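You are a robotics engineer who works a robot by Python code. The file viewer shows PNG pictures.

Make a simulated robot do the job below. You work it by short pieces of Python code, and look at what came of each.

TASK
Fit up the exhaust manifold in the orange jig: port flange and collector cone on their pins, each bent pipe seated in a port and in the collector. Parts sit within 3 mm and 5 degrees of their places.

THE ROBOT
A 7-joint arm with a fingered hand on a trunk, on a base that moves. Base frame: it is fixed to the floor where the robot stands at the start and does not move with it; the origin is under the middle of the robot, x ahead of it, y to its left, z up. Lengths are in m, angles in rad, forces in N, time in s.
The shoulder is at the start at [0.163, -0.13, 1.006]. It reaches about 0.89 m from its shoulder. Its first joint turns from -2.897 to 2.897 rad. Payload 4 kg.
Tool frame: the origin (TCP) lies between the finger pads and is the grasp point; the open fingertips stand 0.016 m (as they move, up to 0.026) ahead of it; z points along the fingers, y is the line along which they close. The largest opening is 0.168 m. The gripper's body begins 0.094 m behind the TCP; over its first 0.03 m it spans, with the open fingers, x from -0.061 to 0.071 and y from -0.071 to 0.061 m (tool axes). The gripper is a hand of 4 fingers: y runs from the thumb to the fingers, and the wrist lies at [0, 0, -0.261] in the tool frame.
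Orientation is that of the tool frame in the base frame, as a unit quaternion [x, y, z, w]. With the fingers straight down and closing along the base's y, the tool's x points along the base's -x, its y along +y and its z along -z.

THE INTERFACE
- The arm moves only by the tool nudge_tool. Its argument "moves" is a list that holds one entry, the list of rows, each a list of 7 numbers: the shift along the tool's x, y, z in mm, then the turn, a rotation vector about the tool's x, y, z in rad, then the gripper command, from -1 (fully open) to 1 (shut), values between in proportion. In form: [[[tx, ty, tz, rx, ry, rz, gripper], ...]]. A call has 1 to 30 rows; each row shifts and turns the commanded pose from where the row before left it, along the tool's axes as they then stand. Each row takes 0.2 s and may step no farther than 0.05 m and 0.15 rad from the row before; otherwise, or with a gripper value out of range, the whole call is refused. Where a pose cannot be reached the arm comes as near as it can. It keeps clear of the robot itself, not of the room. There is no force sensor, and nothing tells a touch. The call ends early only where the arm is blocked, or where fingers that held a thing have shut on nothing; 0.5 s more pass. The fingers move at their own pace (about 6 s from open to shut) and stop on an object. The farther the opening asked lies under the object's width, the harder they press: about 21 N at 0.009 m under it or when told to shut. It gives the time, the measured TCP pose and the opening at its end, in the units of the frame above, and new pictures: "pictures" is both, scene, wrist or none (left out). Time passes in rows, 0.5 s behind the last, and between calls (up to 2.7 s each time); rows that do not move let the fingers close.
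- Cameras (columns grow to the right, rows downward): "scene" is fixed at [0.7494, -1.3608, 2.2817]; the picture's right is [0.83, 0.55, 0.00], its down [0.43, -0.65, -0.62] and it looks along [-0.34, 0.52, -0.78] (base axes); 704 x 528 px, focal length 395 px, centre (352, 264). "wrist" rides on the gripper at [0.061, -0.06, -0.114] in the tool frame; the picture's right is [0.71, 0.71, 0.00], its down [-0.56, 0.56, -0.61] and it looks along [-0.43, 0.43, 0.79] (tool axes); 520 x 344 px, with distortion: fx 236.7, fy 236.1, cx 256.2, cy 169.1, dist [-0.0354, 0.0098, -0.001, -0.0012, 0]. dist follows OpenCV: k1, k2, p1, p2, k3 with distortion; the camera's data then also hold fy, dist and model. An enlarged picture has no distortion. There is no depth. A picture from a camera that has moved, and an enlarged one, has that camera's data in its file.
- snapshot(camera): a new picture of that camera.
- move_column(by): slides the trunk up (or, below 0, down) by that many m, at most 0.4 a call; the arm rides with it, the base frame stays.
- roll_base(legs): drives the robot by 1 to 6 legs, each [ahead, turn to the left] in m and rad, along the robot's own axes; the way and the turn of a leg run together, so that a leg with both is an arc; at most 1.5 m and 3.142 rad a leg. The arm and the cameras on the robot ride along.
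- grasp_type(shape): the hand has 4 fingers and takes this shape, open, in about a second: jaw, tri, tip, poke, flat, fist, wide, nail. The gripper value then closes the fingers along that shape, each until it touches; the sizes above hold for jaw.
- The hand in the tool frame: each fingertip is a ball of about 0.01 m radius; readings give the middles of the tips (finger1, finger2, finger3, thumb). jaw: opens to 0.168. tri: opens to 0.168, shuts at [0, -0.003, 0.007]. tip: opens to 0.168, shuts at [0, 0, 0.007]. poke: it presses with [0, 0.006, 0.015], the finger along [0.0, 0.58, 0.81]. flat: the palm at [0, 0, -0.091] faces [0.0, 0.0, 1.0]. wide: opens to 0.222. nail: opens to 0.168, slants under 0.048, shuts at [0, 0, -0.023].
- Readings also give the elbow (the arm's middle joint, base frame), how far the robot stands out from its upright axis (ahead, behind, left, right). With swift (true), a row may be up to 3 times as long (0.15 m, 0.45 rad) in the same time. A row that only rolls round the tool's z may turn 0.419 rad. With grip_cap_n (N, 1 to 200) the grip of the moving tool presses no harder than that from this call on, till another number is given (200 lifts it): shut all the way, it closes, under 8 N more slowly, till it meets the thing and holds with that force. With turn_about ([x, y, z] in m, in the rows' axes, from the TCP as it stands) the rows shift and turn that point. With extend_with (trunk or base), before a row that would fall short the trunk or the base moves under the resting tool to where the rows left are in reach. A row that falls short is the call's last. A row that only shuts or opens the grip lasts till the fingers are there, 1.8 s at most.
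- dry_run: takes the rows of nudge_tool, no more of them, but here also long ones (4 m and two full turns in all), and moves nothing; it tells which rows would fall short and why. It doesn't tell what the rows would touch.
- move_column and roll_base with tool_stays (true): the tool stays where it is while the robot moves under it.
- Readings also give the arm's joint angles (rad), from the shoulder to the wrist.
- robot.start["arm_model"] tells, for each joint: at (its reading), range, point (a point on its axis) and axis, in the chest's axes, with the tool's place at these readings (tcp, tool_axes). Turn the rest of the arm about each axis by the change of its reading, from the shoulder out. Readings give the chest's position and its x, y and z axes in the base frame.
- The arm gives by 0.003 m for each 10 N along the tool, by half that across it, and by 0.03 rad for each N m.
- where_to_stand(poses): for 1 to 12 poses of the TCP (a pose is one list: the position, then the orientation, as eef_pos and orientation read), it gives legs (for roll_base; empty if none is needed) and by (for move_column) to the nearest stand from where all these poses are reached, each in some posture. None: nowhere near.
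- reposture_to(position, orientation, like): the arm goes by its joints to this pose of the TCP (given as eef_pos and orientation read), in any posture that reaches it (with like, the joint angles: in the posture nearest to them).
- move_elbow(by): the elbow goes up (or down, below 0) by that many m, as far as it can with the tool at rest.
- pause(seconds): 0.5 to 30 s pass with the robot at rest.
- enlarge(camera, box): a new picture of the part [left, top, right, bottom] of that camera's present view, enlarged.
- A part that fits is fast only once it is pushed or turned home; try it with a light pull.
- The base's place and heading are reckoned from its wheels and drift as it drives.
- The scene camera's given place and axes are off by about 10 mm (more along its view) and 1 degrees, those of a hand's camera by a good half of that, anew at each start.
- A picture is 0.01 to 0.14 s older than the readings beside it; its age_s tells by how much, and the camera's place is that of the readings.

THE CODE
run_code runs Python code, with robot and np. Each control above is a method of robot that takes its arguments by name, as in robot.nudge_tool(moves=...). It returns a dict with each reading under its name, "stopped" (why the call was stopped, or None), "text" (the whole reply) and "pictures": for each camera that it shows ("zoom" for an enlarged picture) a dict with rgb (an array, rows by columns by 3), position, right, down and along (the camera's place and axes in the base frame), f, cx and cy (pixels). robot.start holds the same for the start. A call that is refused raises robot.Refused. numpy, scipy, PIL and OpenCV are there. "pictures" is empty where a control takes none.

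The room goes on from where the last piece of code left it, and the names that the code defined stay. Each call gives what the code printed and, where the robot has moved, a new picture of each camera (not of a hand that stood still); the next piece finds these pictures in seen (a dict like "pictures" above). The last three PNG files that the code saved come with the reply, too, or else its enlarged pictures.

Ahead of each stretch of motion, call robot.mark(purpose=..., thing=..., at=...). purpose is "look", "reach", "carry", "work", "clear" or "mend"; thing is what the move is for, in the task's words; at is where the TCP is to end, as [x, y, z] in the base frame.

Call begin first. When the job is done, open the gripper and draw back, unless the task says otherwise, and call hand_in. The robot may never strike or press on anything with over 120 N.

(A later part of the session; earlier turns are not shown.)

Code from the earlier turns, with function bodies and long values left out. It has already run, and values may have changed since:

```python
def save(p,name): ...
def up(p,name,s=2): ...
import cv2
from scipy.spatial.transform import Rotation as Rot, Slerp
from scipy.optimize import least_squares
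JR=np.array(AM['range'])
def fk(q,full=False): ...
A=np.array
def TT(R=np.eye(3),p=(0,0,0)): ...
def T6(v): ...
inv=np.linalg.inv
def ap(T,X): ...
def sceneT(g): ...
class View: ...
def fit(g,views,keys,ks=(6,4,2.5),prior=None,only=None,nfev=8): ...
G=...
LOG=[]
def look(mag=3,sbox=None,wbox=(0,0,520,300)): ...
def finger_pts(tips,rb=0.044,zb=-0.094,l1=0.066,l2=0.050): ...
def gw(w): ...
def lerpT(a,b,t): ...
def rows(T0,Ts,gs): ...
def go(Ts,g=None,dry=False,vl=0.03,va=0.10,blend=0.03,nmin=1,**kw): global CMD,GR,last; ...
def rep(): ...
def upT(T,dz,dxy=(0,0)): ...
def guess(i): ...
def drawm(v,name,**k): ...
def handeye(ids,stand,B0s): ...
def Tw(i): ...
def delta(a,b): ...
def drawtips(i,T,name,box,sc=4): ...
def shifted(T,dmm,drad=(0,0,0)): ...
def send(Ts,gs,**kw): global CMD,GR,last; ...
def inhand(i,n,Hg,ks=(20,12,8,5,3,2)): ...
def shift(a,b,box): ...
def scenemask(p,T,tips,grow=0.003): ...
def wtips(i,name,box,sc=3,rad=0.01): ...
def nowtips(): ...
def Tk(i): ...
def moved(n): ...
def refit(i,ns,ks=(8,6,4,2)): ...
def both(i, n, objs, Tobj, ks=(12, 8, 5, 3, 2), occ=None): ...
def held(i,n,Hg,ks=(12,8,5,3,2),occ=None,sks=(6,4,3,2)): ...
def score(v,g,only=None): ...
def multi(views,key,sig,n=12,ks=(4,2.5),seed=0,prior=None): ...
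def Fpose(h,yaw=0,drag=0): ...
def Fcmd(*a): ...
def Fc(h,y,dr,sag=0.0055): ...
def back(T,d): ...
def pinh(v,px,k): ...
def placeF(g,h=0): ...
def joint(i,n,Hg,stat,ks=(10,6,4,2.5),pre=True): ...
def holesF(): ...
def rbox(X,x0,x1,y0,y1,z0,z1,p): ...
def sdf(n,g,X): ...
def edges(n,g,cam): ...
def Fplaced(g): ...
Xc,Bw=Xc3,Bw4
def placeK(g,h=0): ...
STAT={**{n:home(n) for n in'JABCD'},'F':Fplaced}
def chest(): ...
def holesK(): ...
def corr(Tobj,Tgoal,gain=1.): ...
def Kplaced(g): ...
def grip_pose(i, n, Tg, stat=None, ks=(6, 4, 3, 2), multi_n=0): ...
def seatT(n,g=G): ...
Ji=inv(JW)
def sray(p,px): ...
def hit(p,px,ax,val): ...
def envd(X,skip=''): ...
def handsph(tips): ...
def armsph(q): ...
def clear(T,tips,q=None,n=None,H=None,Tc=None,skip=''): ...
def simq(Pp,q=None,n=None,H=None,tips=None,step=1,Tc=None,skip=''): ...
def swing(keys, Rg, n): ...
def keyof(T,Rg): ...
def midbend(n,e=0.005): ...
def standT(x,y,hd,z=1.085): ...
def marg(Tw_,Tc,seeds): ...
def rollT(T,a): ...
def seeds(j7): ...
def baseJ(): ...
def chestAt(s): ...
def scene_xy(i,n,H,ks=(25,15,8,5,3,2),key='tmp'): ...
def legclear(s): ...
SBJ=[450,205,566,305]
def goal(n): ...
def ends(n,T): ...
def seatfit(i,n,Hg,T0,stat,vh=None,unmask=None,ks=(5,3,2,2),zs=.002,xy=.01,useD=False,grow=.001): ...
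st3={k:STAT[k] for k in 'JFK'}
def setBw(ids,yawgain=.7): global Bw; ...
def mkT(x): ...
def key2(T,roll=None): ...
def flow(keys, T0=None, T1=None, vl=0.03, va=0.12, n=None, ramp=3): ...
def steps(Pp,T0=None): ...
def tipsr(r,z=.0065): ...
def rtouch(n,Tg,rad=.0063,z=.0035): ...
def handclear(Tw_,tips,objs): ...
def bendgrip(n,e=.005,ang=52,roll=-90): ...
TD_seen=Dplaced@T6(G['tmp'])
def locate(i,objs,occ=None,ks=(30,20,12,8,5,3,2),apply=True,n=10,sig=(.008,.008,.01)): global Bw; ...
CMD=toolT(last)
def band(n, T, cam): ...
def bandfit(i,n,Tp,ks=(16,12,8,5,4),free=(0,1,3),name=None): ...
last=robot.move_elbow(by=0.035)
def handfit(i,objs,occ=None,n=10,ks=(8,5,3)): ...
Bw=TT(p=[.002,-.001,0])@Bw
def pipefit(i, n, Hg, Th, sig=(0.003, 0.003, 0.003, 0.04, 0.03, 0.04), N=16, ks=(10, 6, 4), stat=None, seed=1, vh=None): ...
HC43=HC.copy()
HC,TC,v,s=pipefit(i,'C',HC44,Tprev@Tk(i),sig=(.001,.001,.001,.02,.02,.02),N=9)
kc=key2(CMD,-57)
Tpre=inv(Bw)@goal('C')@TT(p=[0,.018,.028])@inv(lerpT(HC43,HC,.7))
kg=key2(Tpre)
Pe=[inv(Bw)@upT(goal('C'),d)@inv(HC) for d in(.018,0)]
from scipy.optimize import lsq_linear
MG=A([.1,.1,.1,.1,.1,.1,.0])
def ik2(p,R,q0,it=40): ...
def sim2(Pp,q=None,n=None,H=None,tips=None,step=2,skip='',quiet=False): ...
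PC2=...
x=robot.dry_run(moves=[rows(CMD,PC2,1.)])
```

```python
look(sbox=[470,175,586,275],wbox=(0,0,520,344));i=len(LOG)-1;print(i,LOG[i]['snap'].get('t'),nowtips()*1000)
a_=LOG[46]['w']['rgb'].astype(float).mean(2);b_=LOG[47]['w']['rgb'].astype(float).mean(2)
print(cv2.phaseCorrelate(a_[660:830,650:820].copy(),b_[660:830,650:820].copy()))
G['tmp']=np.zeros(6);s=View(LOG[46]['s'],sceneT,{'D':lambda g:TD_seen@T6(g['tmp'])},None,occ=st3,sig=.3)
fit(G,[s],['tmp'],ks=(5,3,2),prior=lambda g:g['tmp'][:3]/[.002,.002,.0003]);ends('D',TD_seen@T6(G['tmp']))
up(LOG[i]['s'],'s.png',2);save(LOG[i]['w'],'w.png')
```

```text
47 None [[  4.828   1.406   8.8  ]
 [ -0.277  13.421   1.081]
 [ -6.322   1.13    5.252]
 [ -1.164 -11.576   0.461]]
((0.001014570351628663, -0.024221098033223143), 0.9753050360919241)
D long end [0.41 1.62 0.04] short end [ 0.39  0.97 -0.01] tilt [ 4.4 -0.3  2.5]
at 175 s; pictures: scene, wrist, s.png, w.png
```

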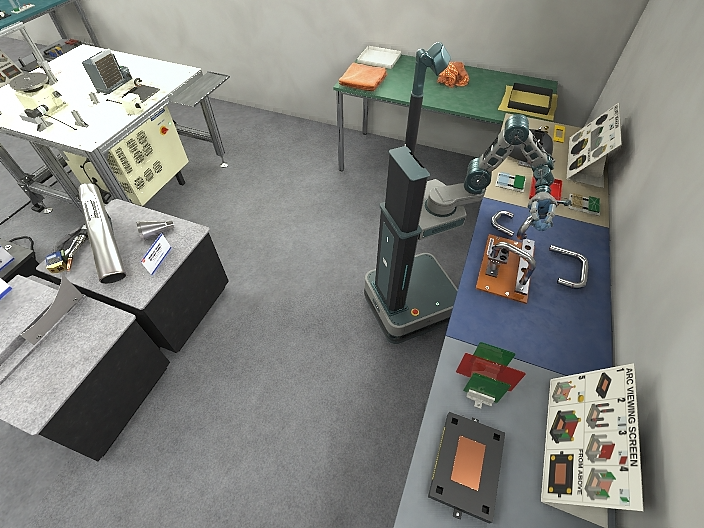

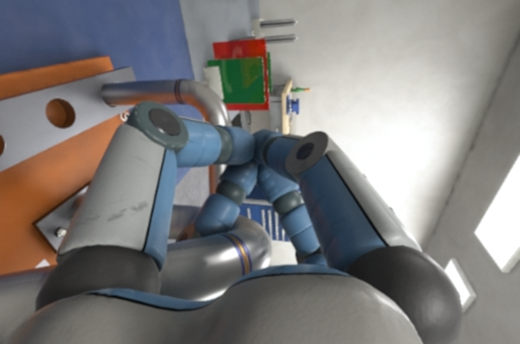

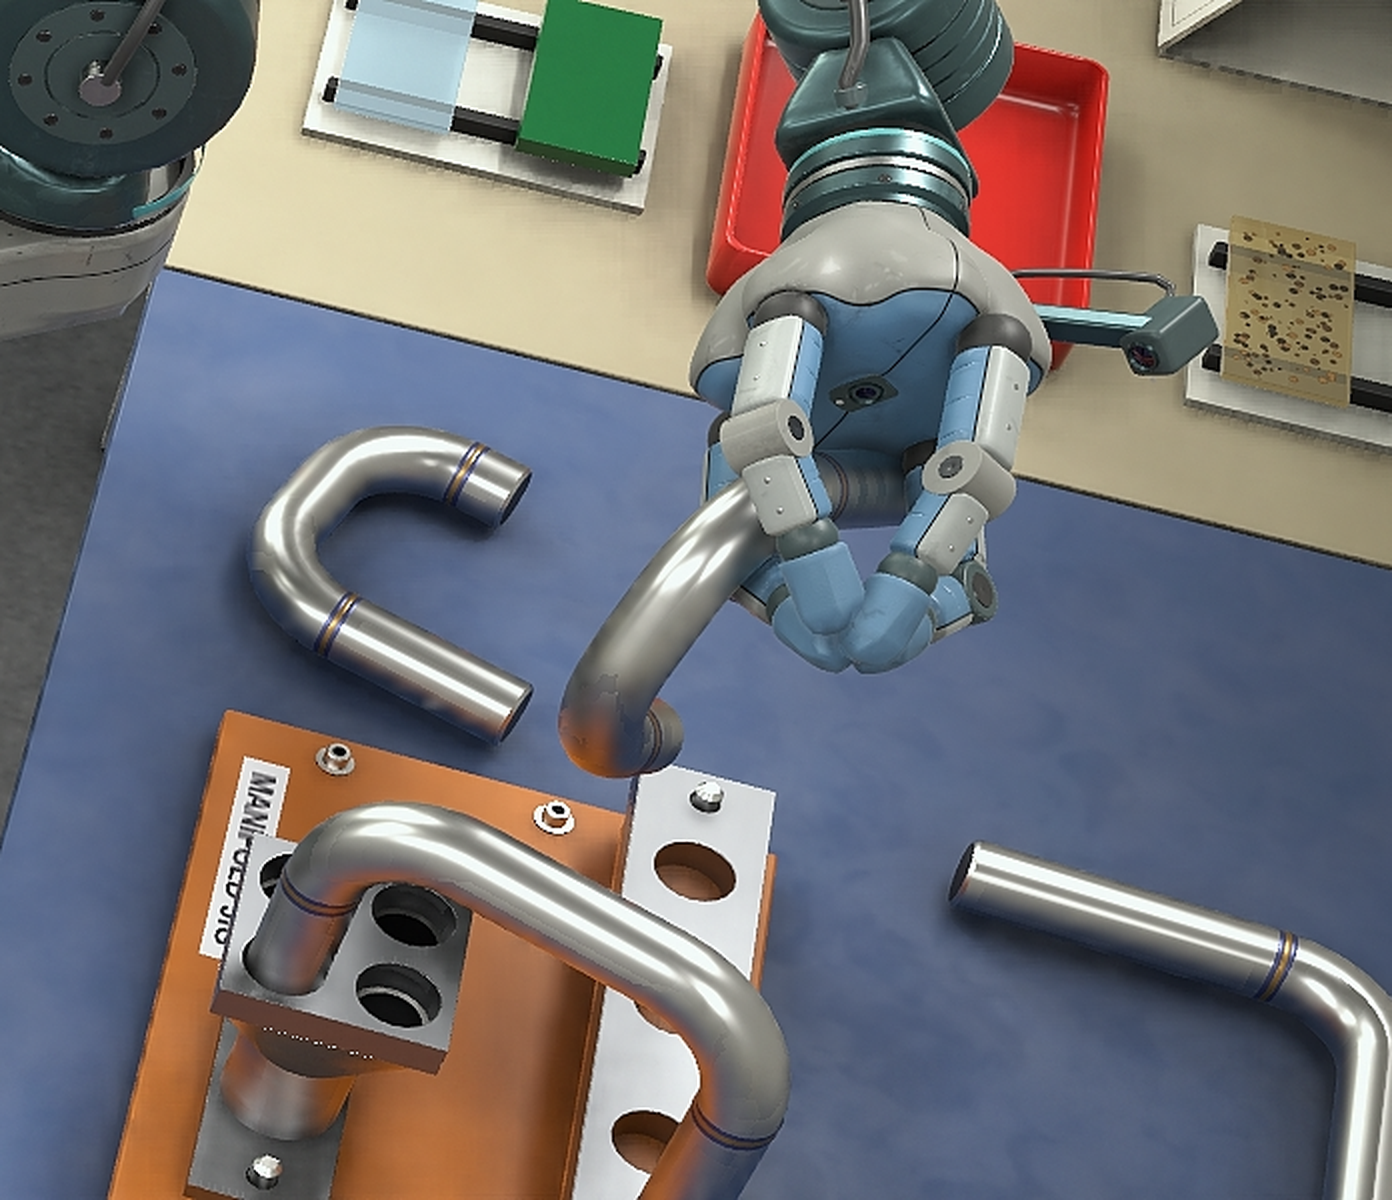

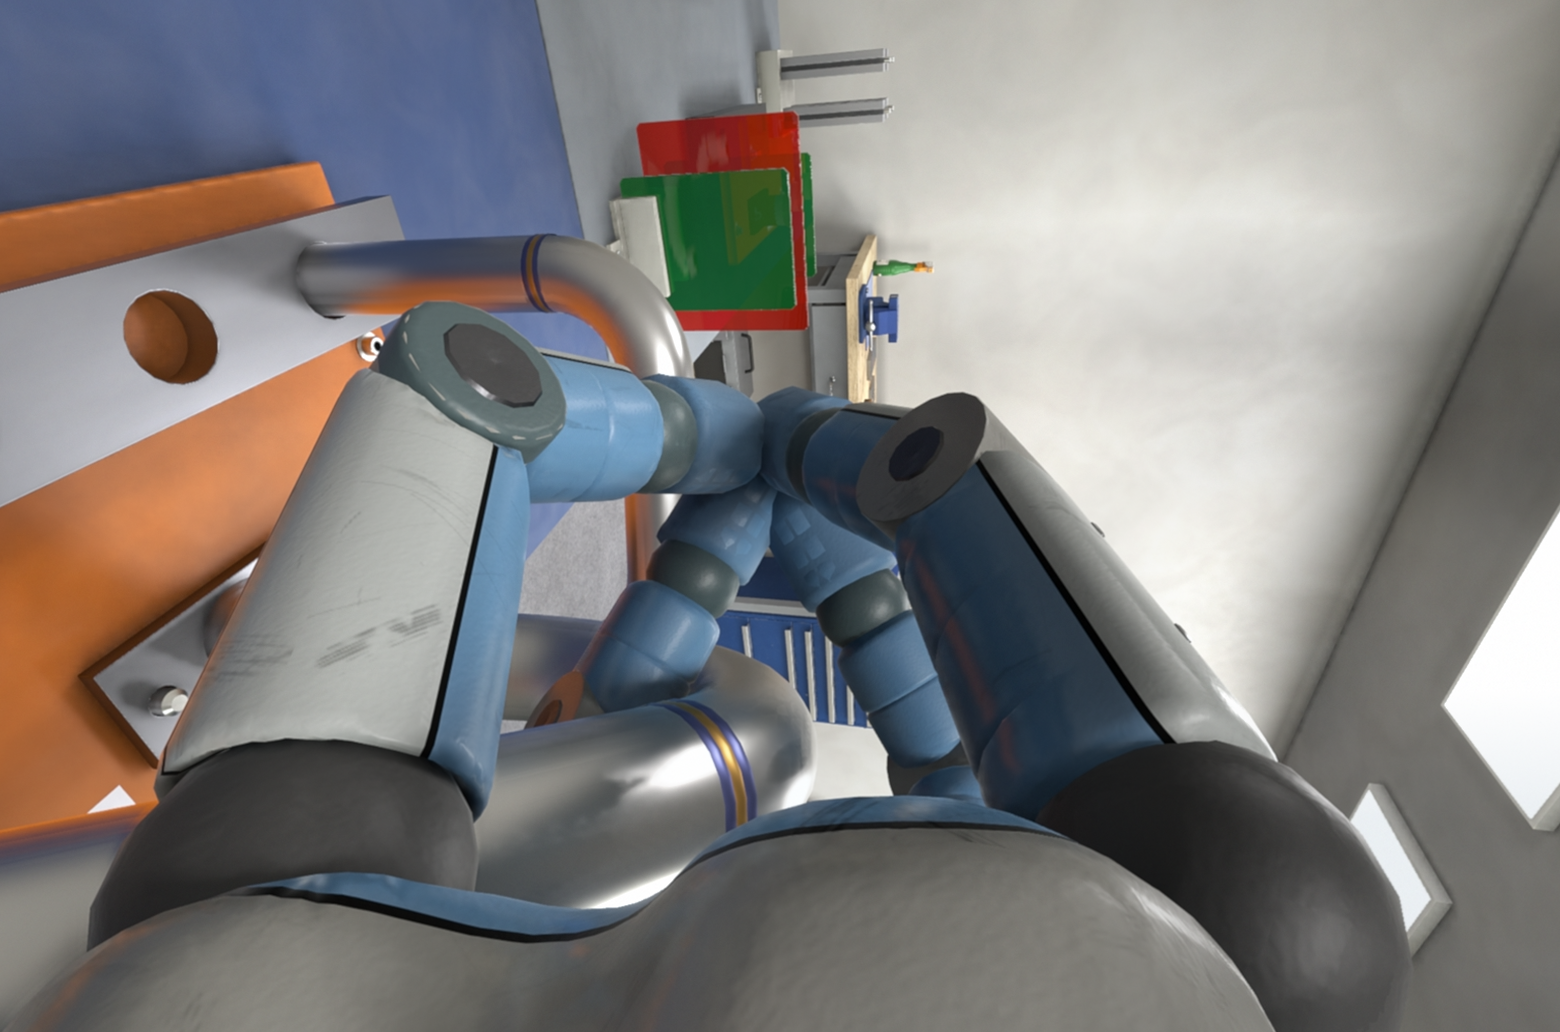

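```python
i=47;d=LOG[i]
v=handfit(i,{k:STAT[k] for k in 'JFD'},n=4);Th=Tw(i)
def prj(p,Tc,X): Y=ap(inv(Tc),A(X));return Y[...,:2]/Y[...,2:]*p['f']+[p['cx'],p['cy']]
L_,sp_=G['LC'],G['spC']
def f(x):
    T=Th@T6(x[:6])@HC
    r=[(prj(d['s'],sceneT(G),ap(T,A([[0,0,L_],[-sp_,0,L_],[-sp_,0,.056],[-sp_/2+x[6],0,L_+.042]])))-A([[822,488],[632,736],[652,735],[665,620]])/2).ravel()]
    r+=[(prj(d['w'],Th@Xc,ap(T,A([[0,0,L_],[-sp_,0,x[7]],[0,0,x[8]]])))-A([[690,785],[560,665],[0,950]])).ravel()/6]
    return np.r_[np.concatenate(r),x[6]*200]
so=least_squares(f,[0,0,-.05,0,.5,0,0,.07,.02],x_scale=[.01]*3+[.1]*3+[.01]*3);print(so.x,so.fun.round(1))
Hh,TC,v,s=pipefit(i,'C',T6(so.x[:6])@HC,Th,sig=(.002,.002,.002,.03,.03,.03))
print(np.round(Hh,3));print(np.round(Ji@TC,3));print((ap(Ji@TC,A([[0,0,0],[-.012,0,.108],[-.094,0,.108],[-.106,0,.056]]))*1000).round(1));drawm(v,'w.png',sc=1);drawm(s,'s.png',sc=2)
FP=finger_pts(d['r']['fingertips']);c=A([a for a,b in FP]);r=A([b for a,b in FP]);dd=(sdf('C',G,ap(inv(Hh),c))-r).reshape(4,32)
for k in range(4): print(k,dd[k].argmin(),(dd[k].min()*1000).round(1),c.reshape(4,32,3)[k,dd[k].argmin()])
COM=A([-.0413,0,.0826]);print('COM tool',ap(Hh,COM),'gravity in tool',-Th[2,:3])
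```

```text
w47 score 89.9 change [-1.099  2.773 -2.537  1.317 -4.539  5.841]
{'J': (20, 1.31), 'F': (72, 0.33), 'D': (53, 0.46)} hand vs kin [-1.627  3.452 -0.868] [ 3.286 -7.856 -0.238]
[-0.016  0.032 -0.029  0.863  0.162  0.805 -0.004  0.119  0.01 ] [-0.5 -0.6 -1.8 -0.9  1.4 -0.4 -0.2 -0.2 -1.  -0.8 -0.2 -3.  -0.1 -0.2 -0.8]
52.9 [ -5.992  -1.411  -0.211  52.639 -25.547  30.165] [-0.227 -1.138 -1.2  ]
52.9 [ -5.992  -1.411  -0.211  52.634 -25.55   30.172] [-0.227 -1.139 -1.2  ]
52.9 [ -5.994  -1.413  -0.208  52.653 -25.554  30.146] [-0.226 -1.142 -1.195]
52.0 [ -6.055  -1.304  -0.033  51.438 -24.622  28.183] [-0.086 -1.318 -0.645]
{'C': (14, 0.1)} {'C': (49, 0.11)} [ -6.343  -0.879   0.095  52.288 -23.179  29.396] [0.354 0.388 0.392 1.533 1.834 1.832] [ 0.284 -0.703 -0.894]
[[ 0.806 -0.586  0.078 -0.026]
 [ 0.286  0.502  0.816 -0.062]
 [-0.518 -0.636  0.573 -0.104]
 [ 0.     0.     0.     1.   ]]
[[ 0.241 -0.825 -0.511  0.007]
 [ 0.379  0.565 -0.733  0.141]
 [ 0.893 -0.017  0.449  0.228]
 [ 0.     0.     0.     1.   ]]
[[  7.  140.6 228.1]
 [-51.1  56.9 265.9]
 [-70.9  25.8 192.6]
 [-47.2  59.3 158.5]]
0 24 33.5 [ 0.019 -0.    -0.008]
1 22 10.0 [ 0.     0.036 -0.02 ]
2 8 -2.4 [-0.045 -0.    -0.063]
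3 31 -5.1 [ 0.    -0.043 -0.094]
COM tool [-0.053 -0.006 -0.035] gravity in tool [-0.766 -0.613  0.194]
at 175 s; pictures: w.png, s.png
```

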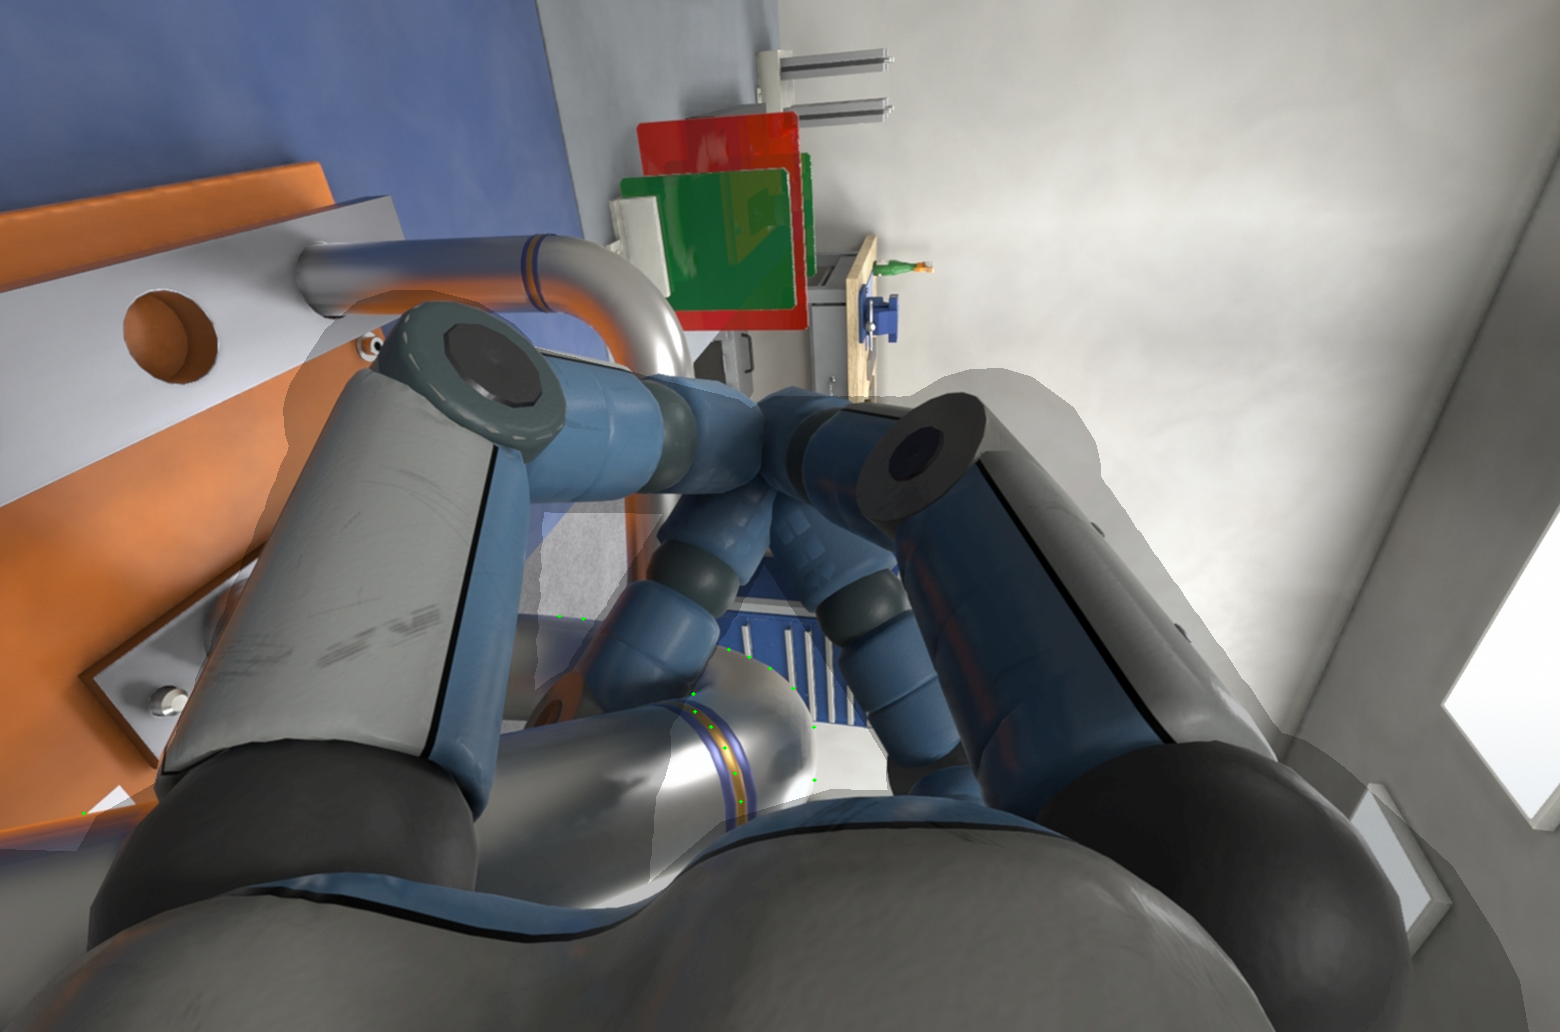

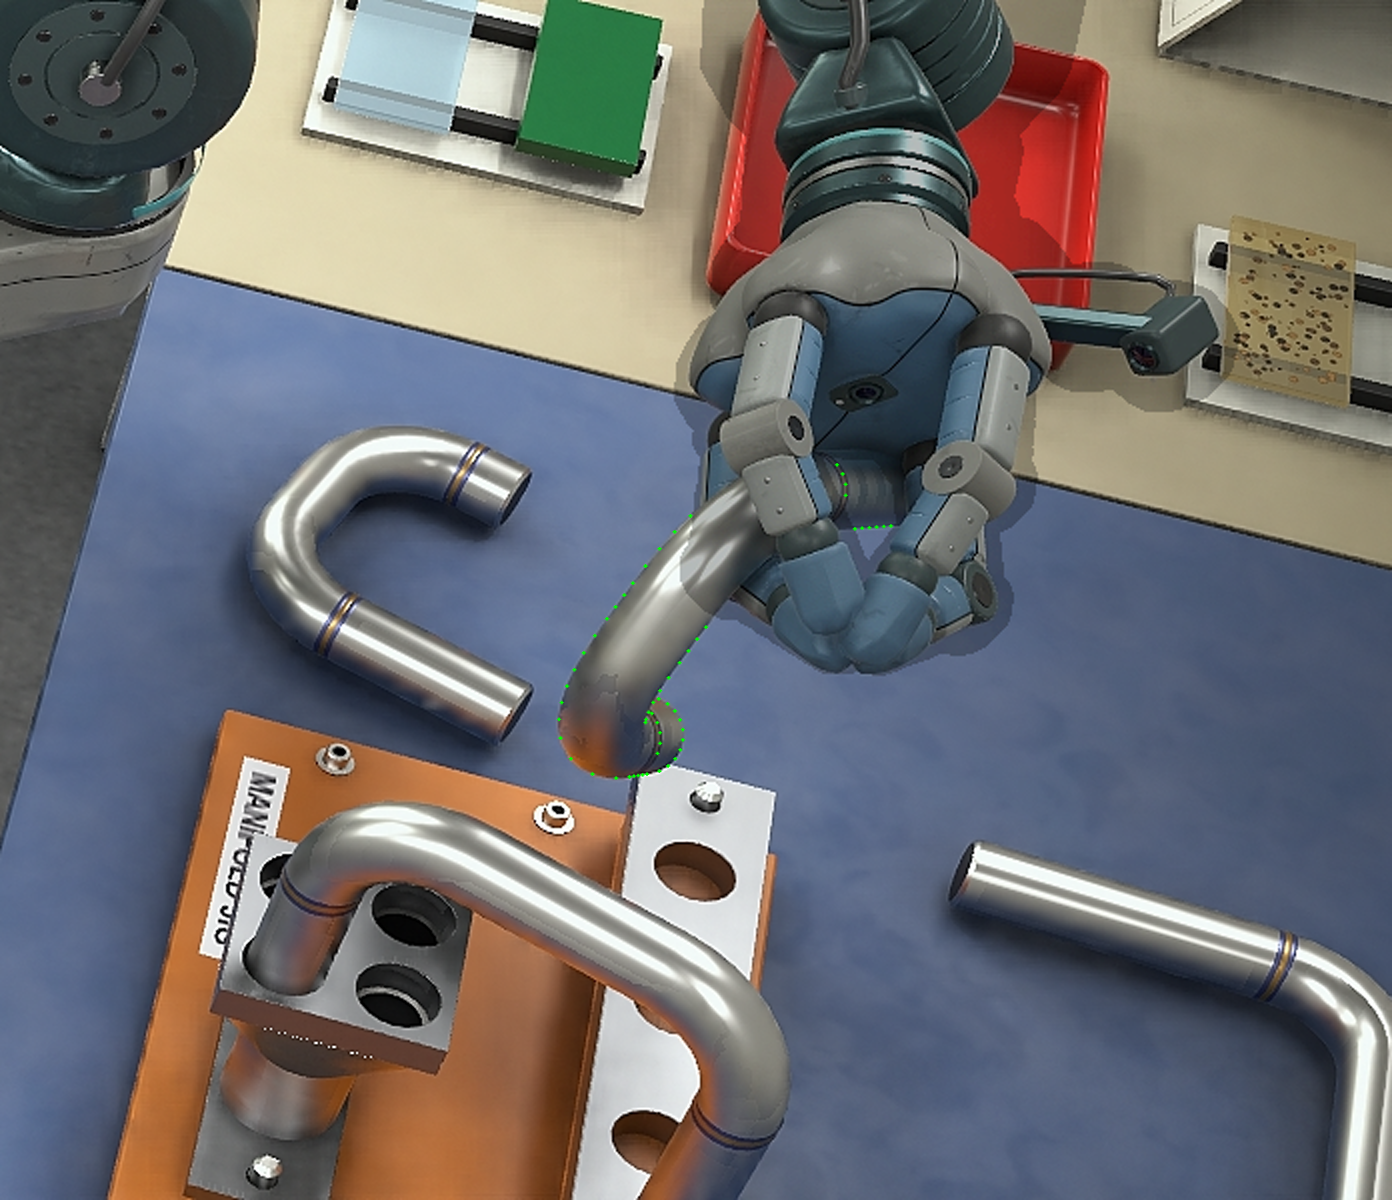

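```python
kc=key2(CMD);print(kc)
PM=flow([kc,[.03,.12,.245,-72,79,-84],[.11,.245,.19,-52,79,-84],[.14,.29,.152,-45,79,-84]],CMD,vl=.016,va=.05,ramp=5);steps(PM)
q=sim2(PM,None,'C',Hh,step=3,skip='C')
PM2=flow([key2(PM[-1]),[.12,.305,.145,-45,40,-84],[.10,.32,.14,-45,0,-84]],PM[-1],vl=.01,va=.06,ramp=3);steps(PM2,PM[-1])
sim2(PM2,q,'C',Hh,step=4,skip='C')
x=robot.dry_run(moves=[rows(CMD,PM[1::2]+PM2[3::4],1.)]);print(x['text'])
if 'every row' in x['text'] and len(PM)<=30:
    robot.mark(purpose='mend',thing='bent pipe (inner right)',at=[float(a_) for a_ in mkT(A([.17,.315,.02,-45,0,-84]))[:3,3]])
    send(PM,1.)
    SBM=[500,165,616,265];look(sbox=SBM,wbox=(0,0,520,344));i=len(LOG)-1;print(i)
    Hh2,TC,v,s=pipefit(i,'C',Hh,Tk(i),sig=(.002,.002,.002,.03,.03,.03),N=9)
    PT=A([[0,0,0],[-.012,0,.108],[-.094,0,.108],[-.106,0,.056]]);print((ap(Ji@TC,PT)*1000).round(1));drawm(v,'w.png',sc=1);drawm(s,'s.png',sc=2)
```

```text
[ -0.01    0.022   0.27  -84.     79.    -84.   ]
25 rows; max 15.9 0.036
0 [-0.009  0.025  0.269] [0.09 0.58 0.23 2.26 1.41 0.11 1.81] 0.0 hand:D 106 arm:left 76 pipe:K 41 self 164
3 [0.    0.051 0.264] [0.01 0.59 0.25 2.26 1.41 0.11 1.83] 0.0 hand:K 111 arm:left 66 pipe:K 44 self 164
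6 [0.018 0.094 0.253] [-0.07  0.58  0.29  2.26  1.41  0.11  1.88] 0.0 hand:K 104 arm:left 56 pipe:K 63 self 164
9 [0.038 0.135 0.24 ] [-0.13  0.55  0.34  2.25  1.41  0.1   1.92] 0.0 hand:K 112 arm:left 50 pipe:J 61 self 165
12 [0.062 0.174 0.225] [-0.17  0.5   0.4   2.23  1.39  0.07  1.96] 0.0 hand:J 122 arm:left 55 pipe:J 46 self 165
15 [0.087 0.211 0.209] [-0.19  0.46  0.47  2.21  1.37  0.02  1.99] 0.0 hand:J 106 arm:left 58 pipe:F 41 self 165
18 [0.111 0.247 0.189] [-0.2   0.42  0.55  2.17  1.34 -0.03  2.02] 0.0 hand:F 92 arm:left 59 pipe:F 45 self 165
21 [0.132 0.278 0.164] [-0.2   0.39  0.65  2.12  1.33 -0.09  2.06] 0.0 hand:left 80 arm:left 60 pipe:table 45 self 165
24 [0.14  0.29  0.152] [-0.2   0.38  0.7   2.09  1.32 -0.11  2.08] 0.0 hand:left 68 arm:left 60 pipe:table 33 self 164
max joint step [0.04 0.04 0.04 0.02 0.01 0.02 0.02] end [-0.2   0.38  0.7   2.09  1.32 -0.11  2.08] 0.0
25 rows; max 2.3 0.06
0 [0.139 0.29  0.152] [-0.2   0.38  0.67  2.1   1.3  -0.1   2.06] 0.0 hand:left 70 arm:left 60 pipe:table 33 self 165
4 [0.133 0.295 0.149] [-0.16  0.37  0.45  2.12  1.09  0.05  1.86] 0.0 hand:left 75 arm:left 54 pipe:table 41 self 165
8 [0.126 0.301 0.147] [-0.1   0.38  0.29  2.08  0.89  0.28  1.68] 0.0 hand:left 76 arm:left 54 pipe:table 55 self 161
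12 [0.119 0.306 0.145] [-0.01  0.39  0.2   1.99  0.72  0.53  1.56] 0.0 hand:left 78 arm:left 63 pipe:table 72 self 154
16 [0.112 0.311 0.143] [0.08 0.4  0.18 1.88 0.54 0.8  1.52] 0.0 hand:left 89 arm:left 75 pipe:left 85 self 143
20 [0.105 0.316 0.141] [0.18 0.43 0.22 1.75 0.29 1.04 1.57] 0.0 hand:left 91 arm:table 79 pipe:left 76 self 131
24 [0.1  0.32 0.14] [0.26 0.47 0.28 1.65 0.   1.21 1.72] 0.0 hand:left 92 arm:table 79 pipe:left 78 self 125
max joint step [0.03 0.01 0.06 0.03 0.1  0.07 0.06] end [0.26 0.47 0.28 1.65 0.   1.21 1.72] 0.0
every row is in reach
fingertips at the last pose, as now bent (base frame): [[0.843, 0.283, 0.989], [0.838, 0.271, 0.997], [0.831, 0.282, 0.993], [0.836, 0.296, 0.998]]
t 180.4 pos [0.8825, 0.2609, 1.0076] err mm [-0.635 -0.821 -1.527] mrad [-1.931  3.081  1.117] w 0.0182 
 q [-0.147, 0.297, 0.688, 2.126, 1.333, -0.094, 2.103] chest [0.2992, 0.0402, 1.0838] 
 tips [[0.0056, -0.0003, 0.0092], [0.0001, 0.0123, 0.0008], [-0.0061, -0.0008, 0.0052], [-0.0002, -0.0136, 0.0]]
48
41.2 [ 0.022 -0.744 -0.294  2.757 -8.564 -7.042] [-1.224 -0.096  0.067]
41.2 [ 0.024 -0.746 -0.296  2.769 -8.522 -7.111] [-1.224 -0.096  0.067]
41.2 [ 0.02  -0.743 -0.293  2.752 -8.568 -7.07 ] [-1.222 -0.095  0.07 ]
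41.2 [-0.003 -0.726 -0.27   2.658 -8.456 -7.468] [-1.226 -0.072  0.111]
{'C': (15, 0.47)} {'C': (41, 0.3)} [ 0.128 -0.624 -0.272  2.693 -5.18  -5.28 ] [0.357 0.433 0.413 1.55  2.247 2.952] [-1.507 -0.01  -0.013]
[[ 77.4 392.7 111. ]
 [ 85.  291.4 149.6]
 [ 88.4 254.1  76.6]
 [ 85.4 294.8  42.2]]
at 180 s; pictures: scene, wrist, w.png, s.png
```

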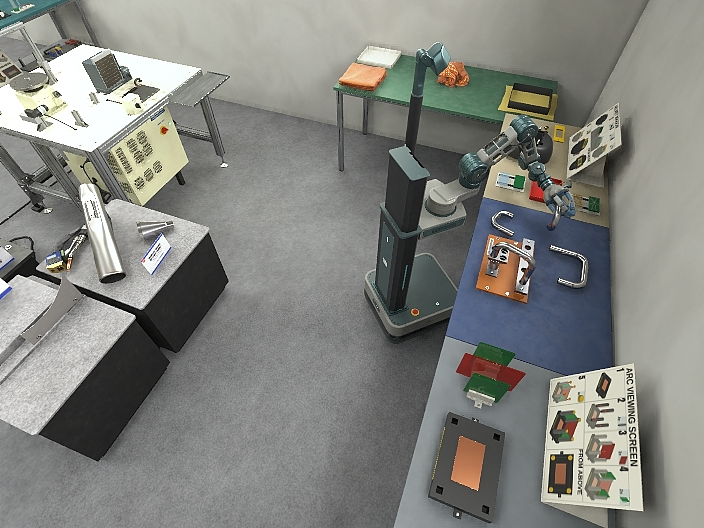

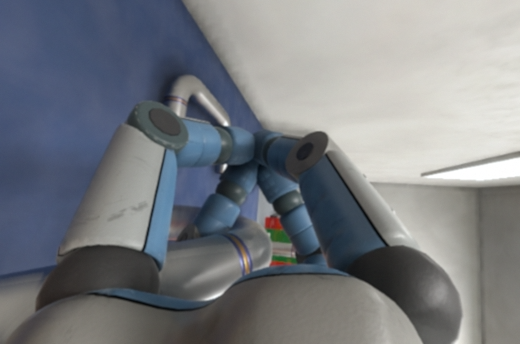

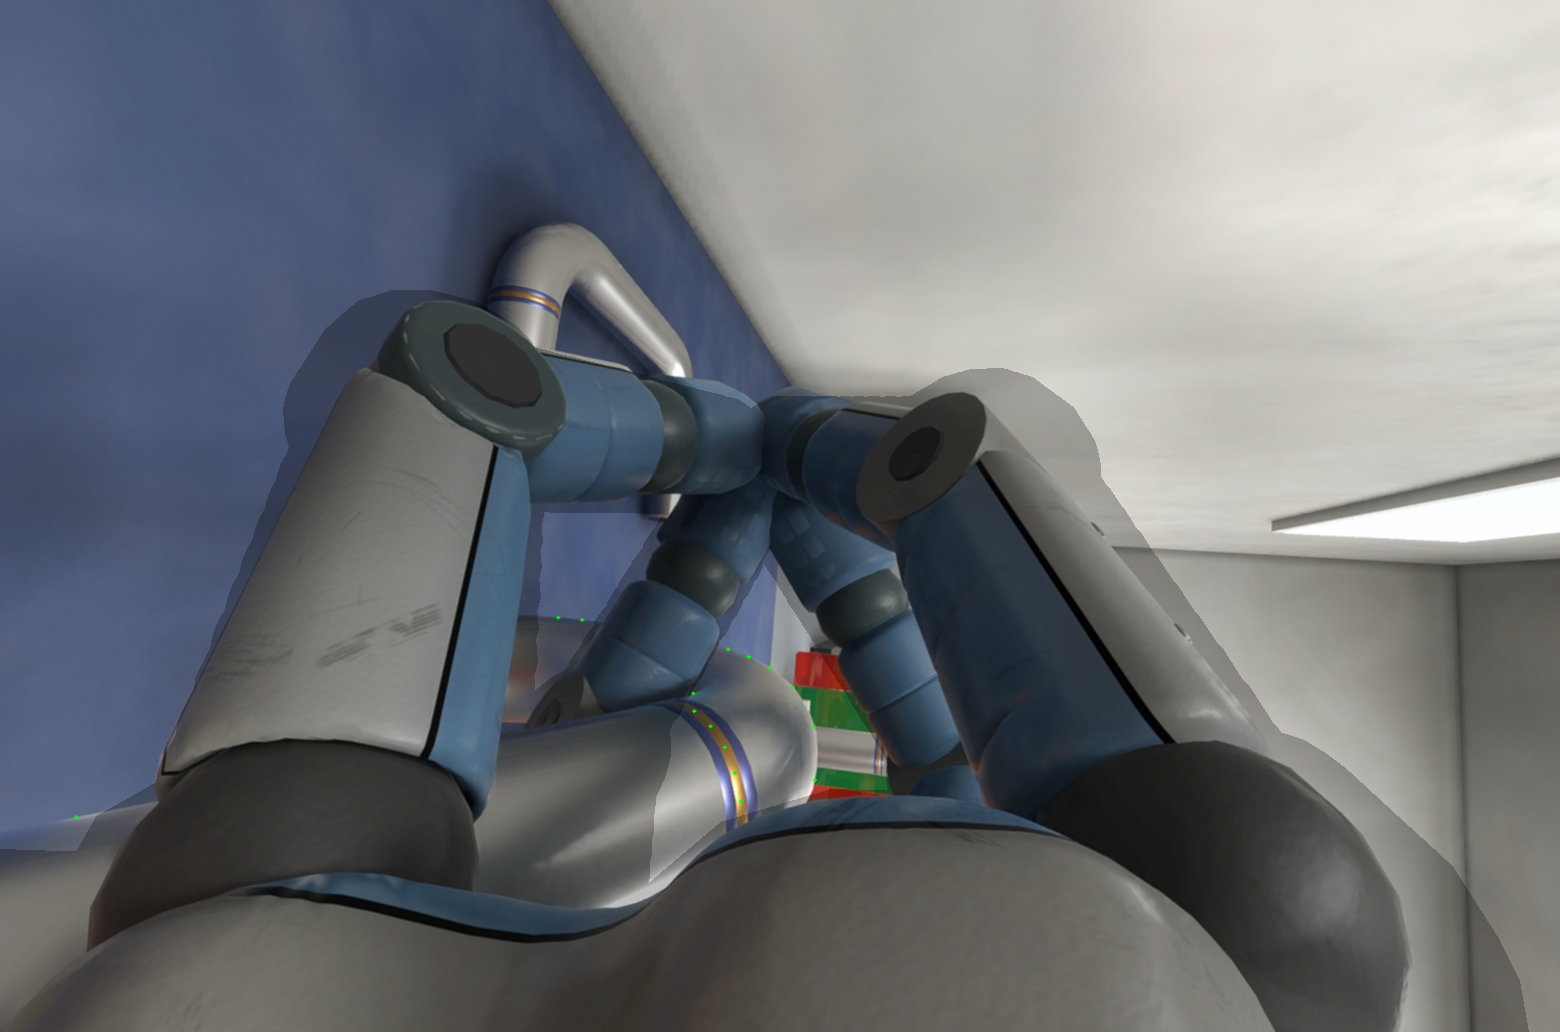

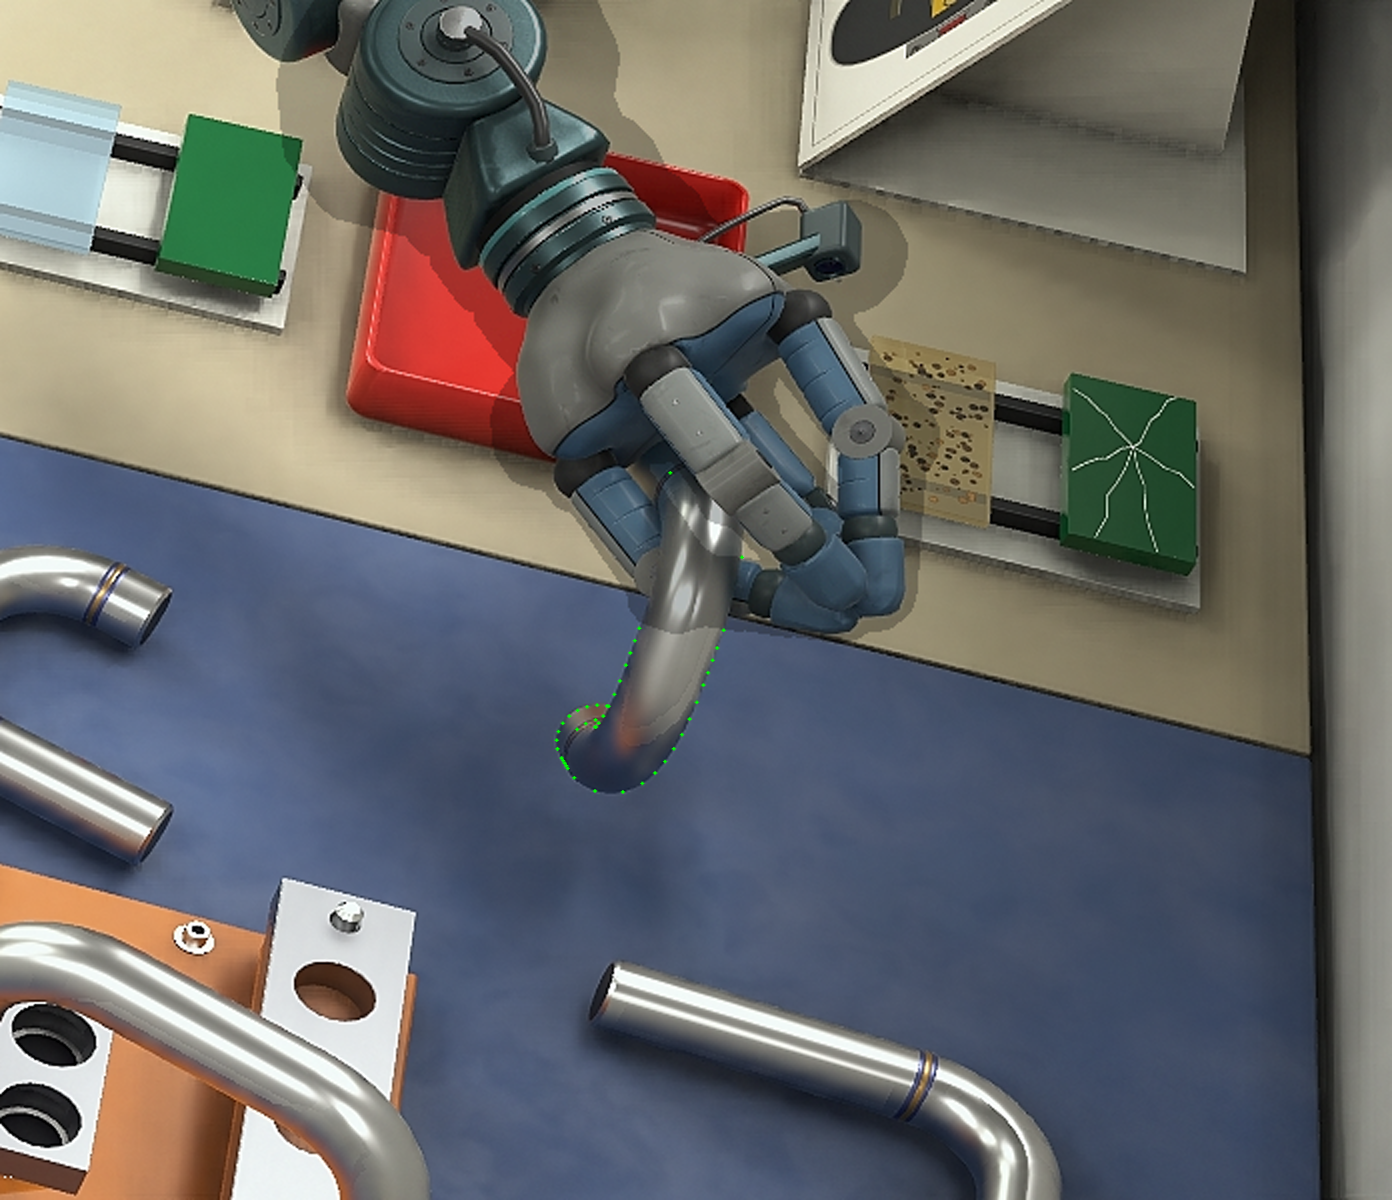

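```python
PM2=flow([key2(CMD),[.125,.305,.112,-45,40,-84],[.11,.32,.082,-45,0,-84]],CMD,vl=.01,va=.065,ramp=3);steps(PM2)
sim2(PM2,None,'C',Hh,step=6,skip='C')
send(PM2,1.)
look(sbox=SBM,wbox=(0,0,520,344));i=len(LOG)-1;print(i)
up(LOG[i]['s'],'s.png',2);save(LOG[i]['w'],'w.png')
```

```text
24 rows; max 4.5 0.063
0 [0.14  0.29  0.151] [-0.14  0.29  0.67  2.12  1.31 -0.08  2.08] 0.0 hand:left 69 arm:left 52 pipe:table 32 self 165
6 [0.132 0.298 0.128] [-0.07  0.29  0.4   2.13  0.98  0.15  1.82] 0.0 hand:left 69 arm:left 56 pipe:table 29 self 164
12 [0.123 0.307 0.108] [0.06 0.32 0.26 2.03 0.66 0.48 1.65] 0.0 hand:left 69 arm:left 71 pipe:table 39 self 156
18 [0.115 0.315 0.092] [0.21 0.35 0.28 1.87 0.31 0.83 1.63] 0.0 hand:left 68 arm:table 79 pipe:table 52 self 143
23 [0.11  0.32  0.082] [ 0.31  0.39  0.37  1.73 -0.    1.04  1.74] 0.0 hand:table 62 arm:table 79 pipe:table 62 self 135
max joint step [0.03 0.01 0.05 0.03 0.08 0.06 0.05] end [ 0.31  0.39  0.37  1.73 -0.    1.04  1.74] 0.0
t 185.7 pos [0.847, 0.2837, 0.9404] err mm [-1.095 -1.941  1.273] mrad [3.834 4.161 0.346] w 0.0182 
 q [0.309, 0.407, 0.37, 1.735, -0.007, 1.044, 1.735] chest [0.2991, 0.04, 1.0838] 
 tips [[0.0056, -0.0003, 0.0092], [0.0001, 0.0123, 0.0008], [-0.0061, -0.0008, 0.0052], [-0.0002, -0.0136, 0.0]]
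49
at 186 s; pictures: scene, wrist, s.png, w.png
```

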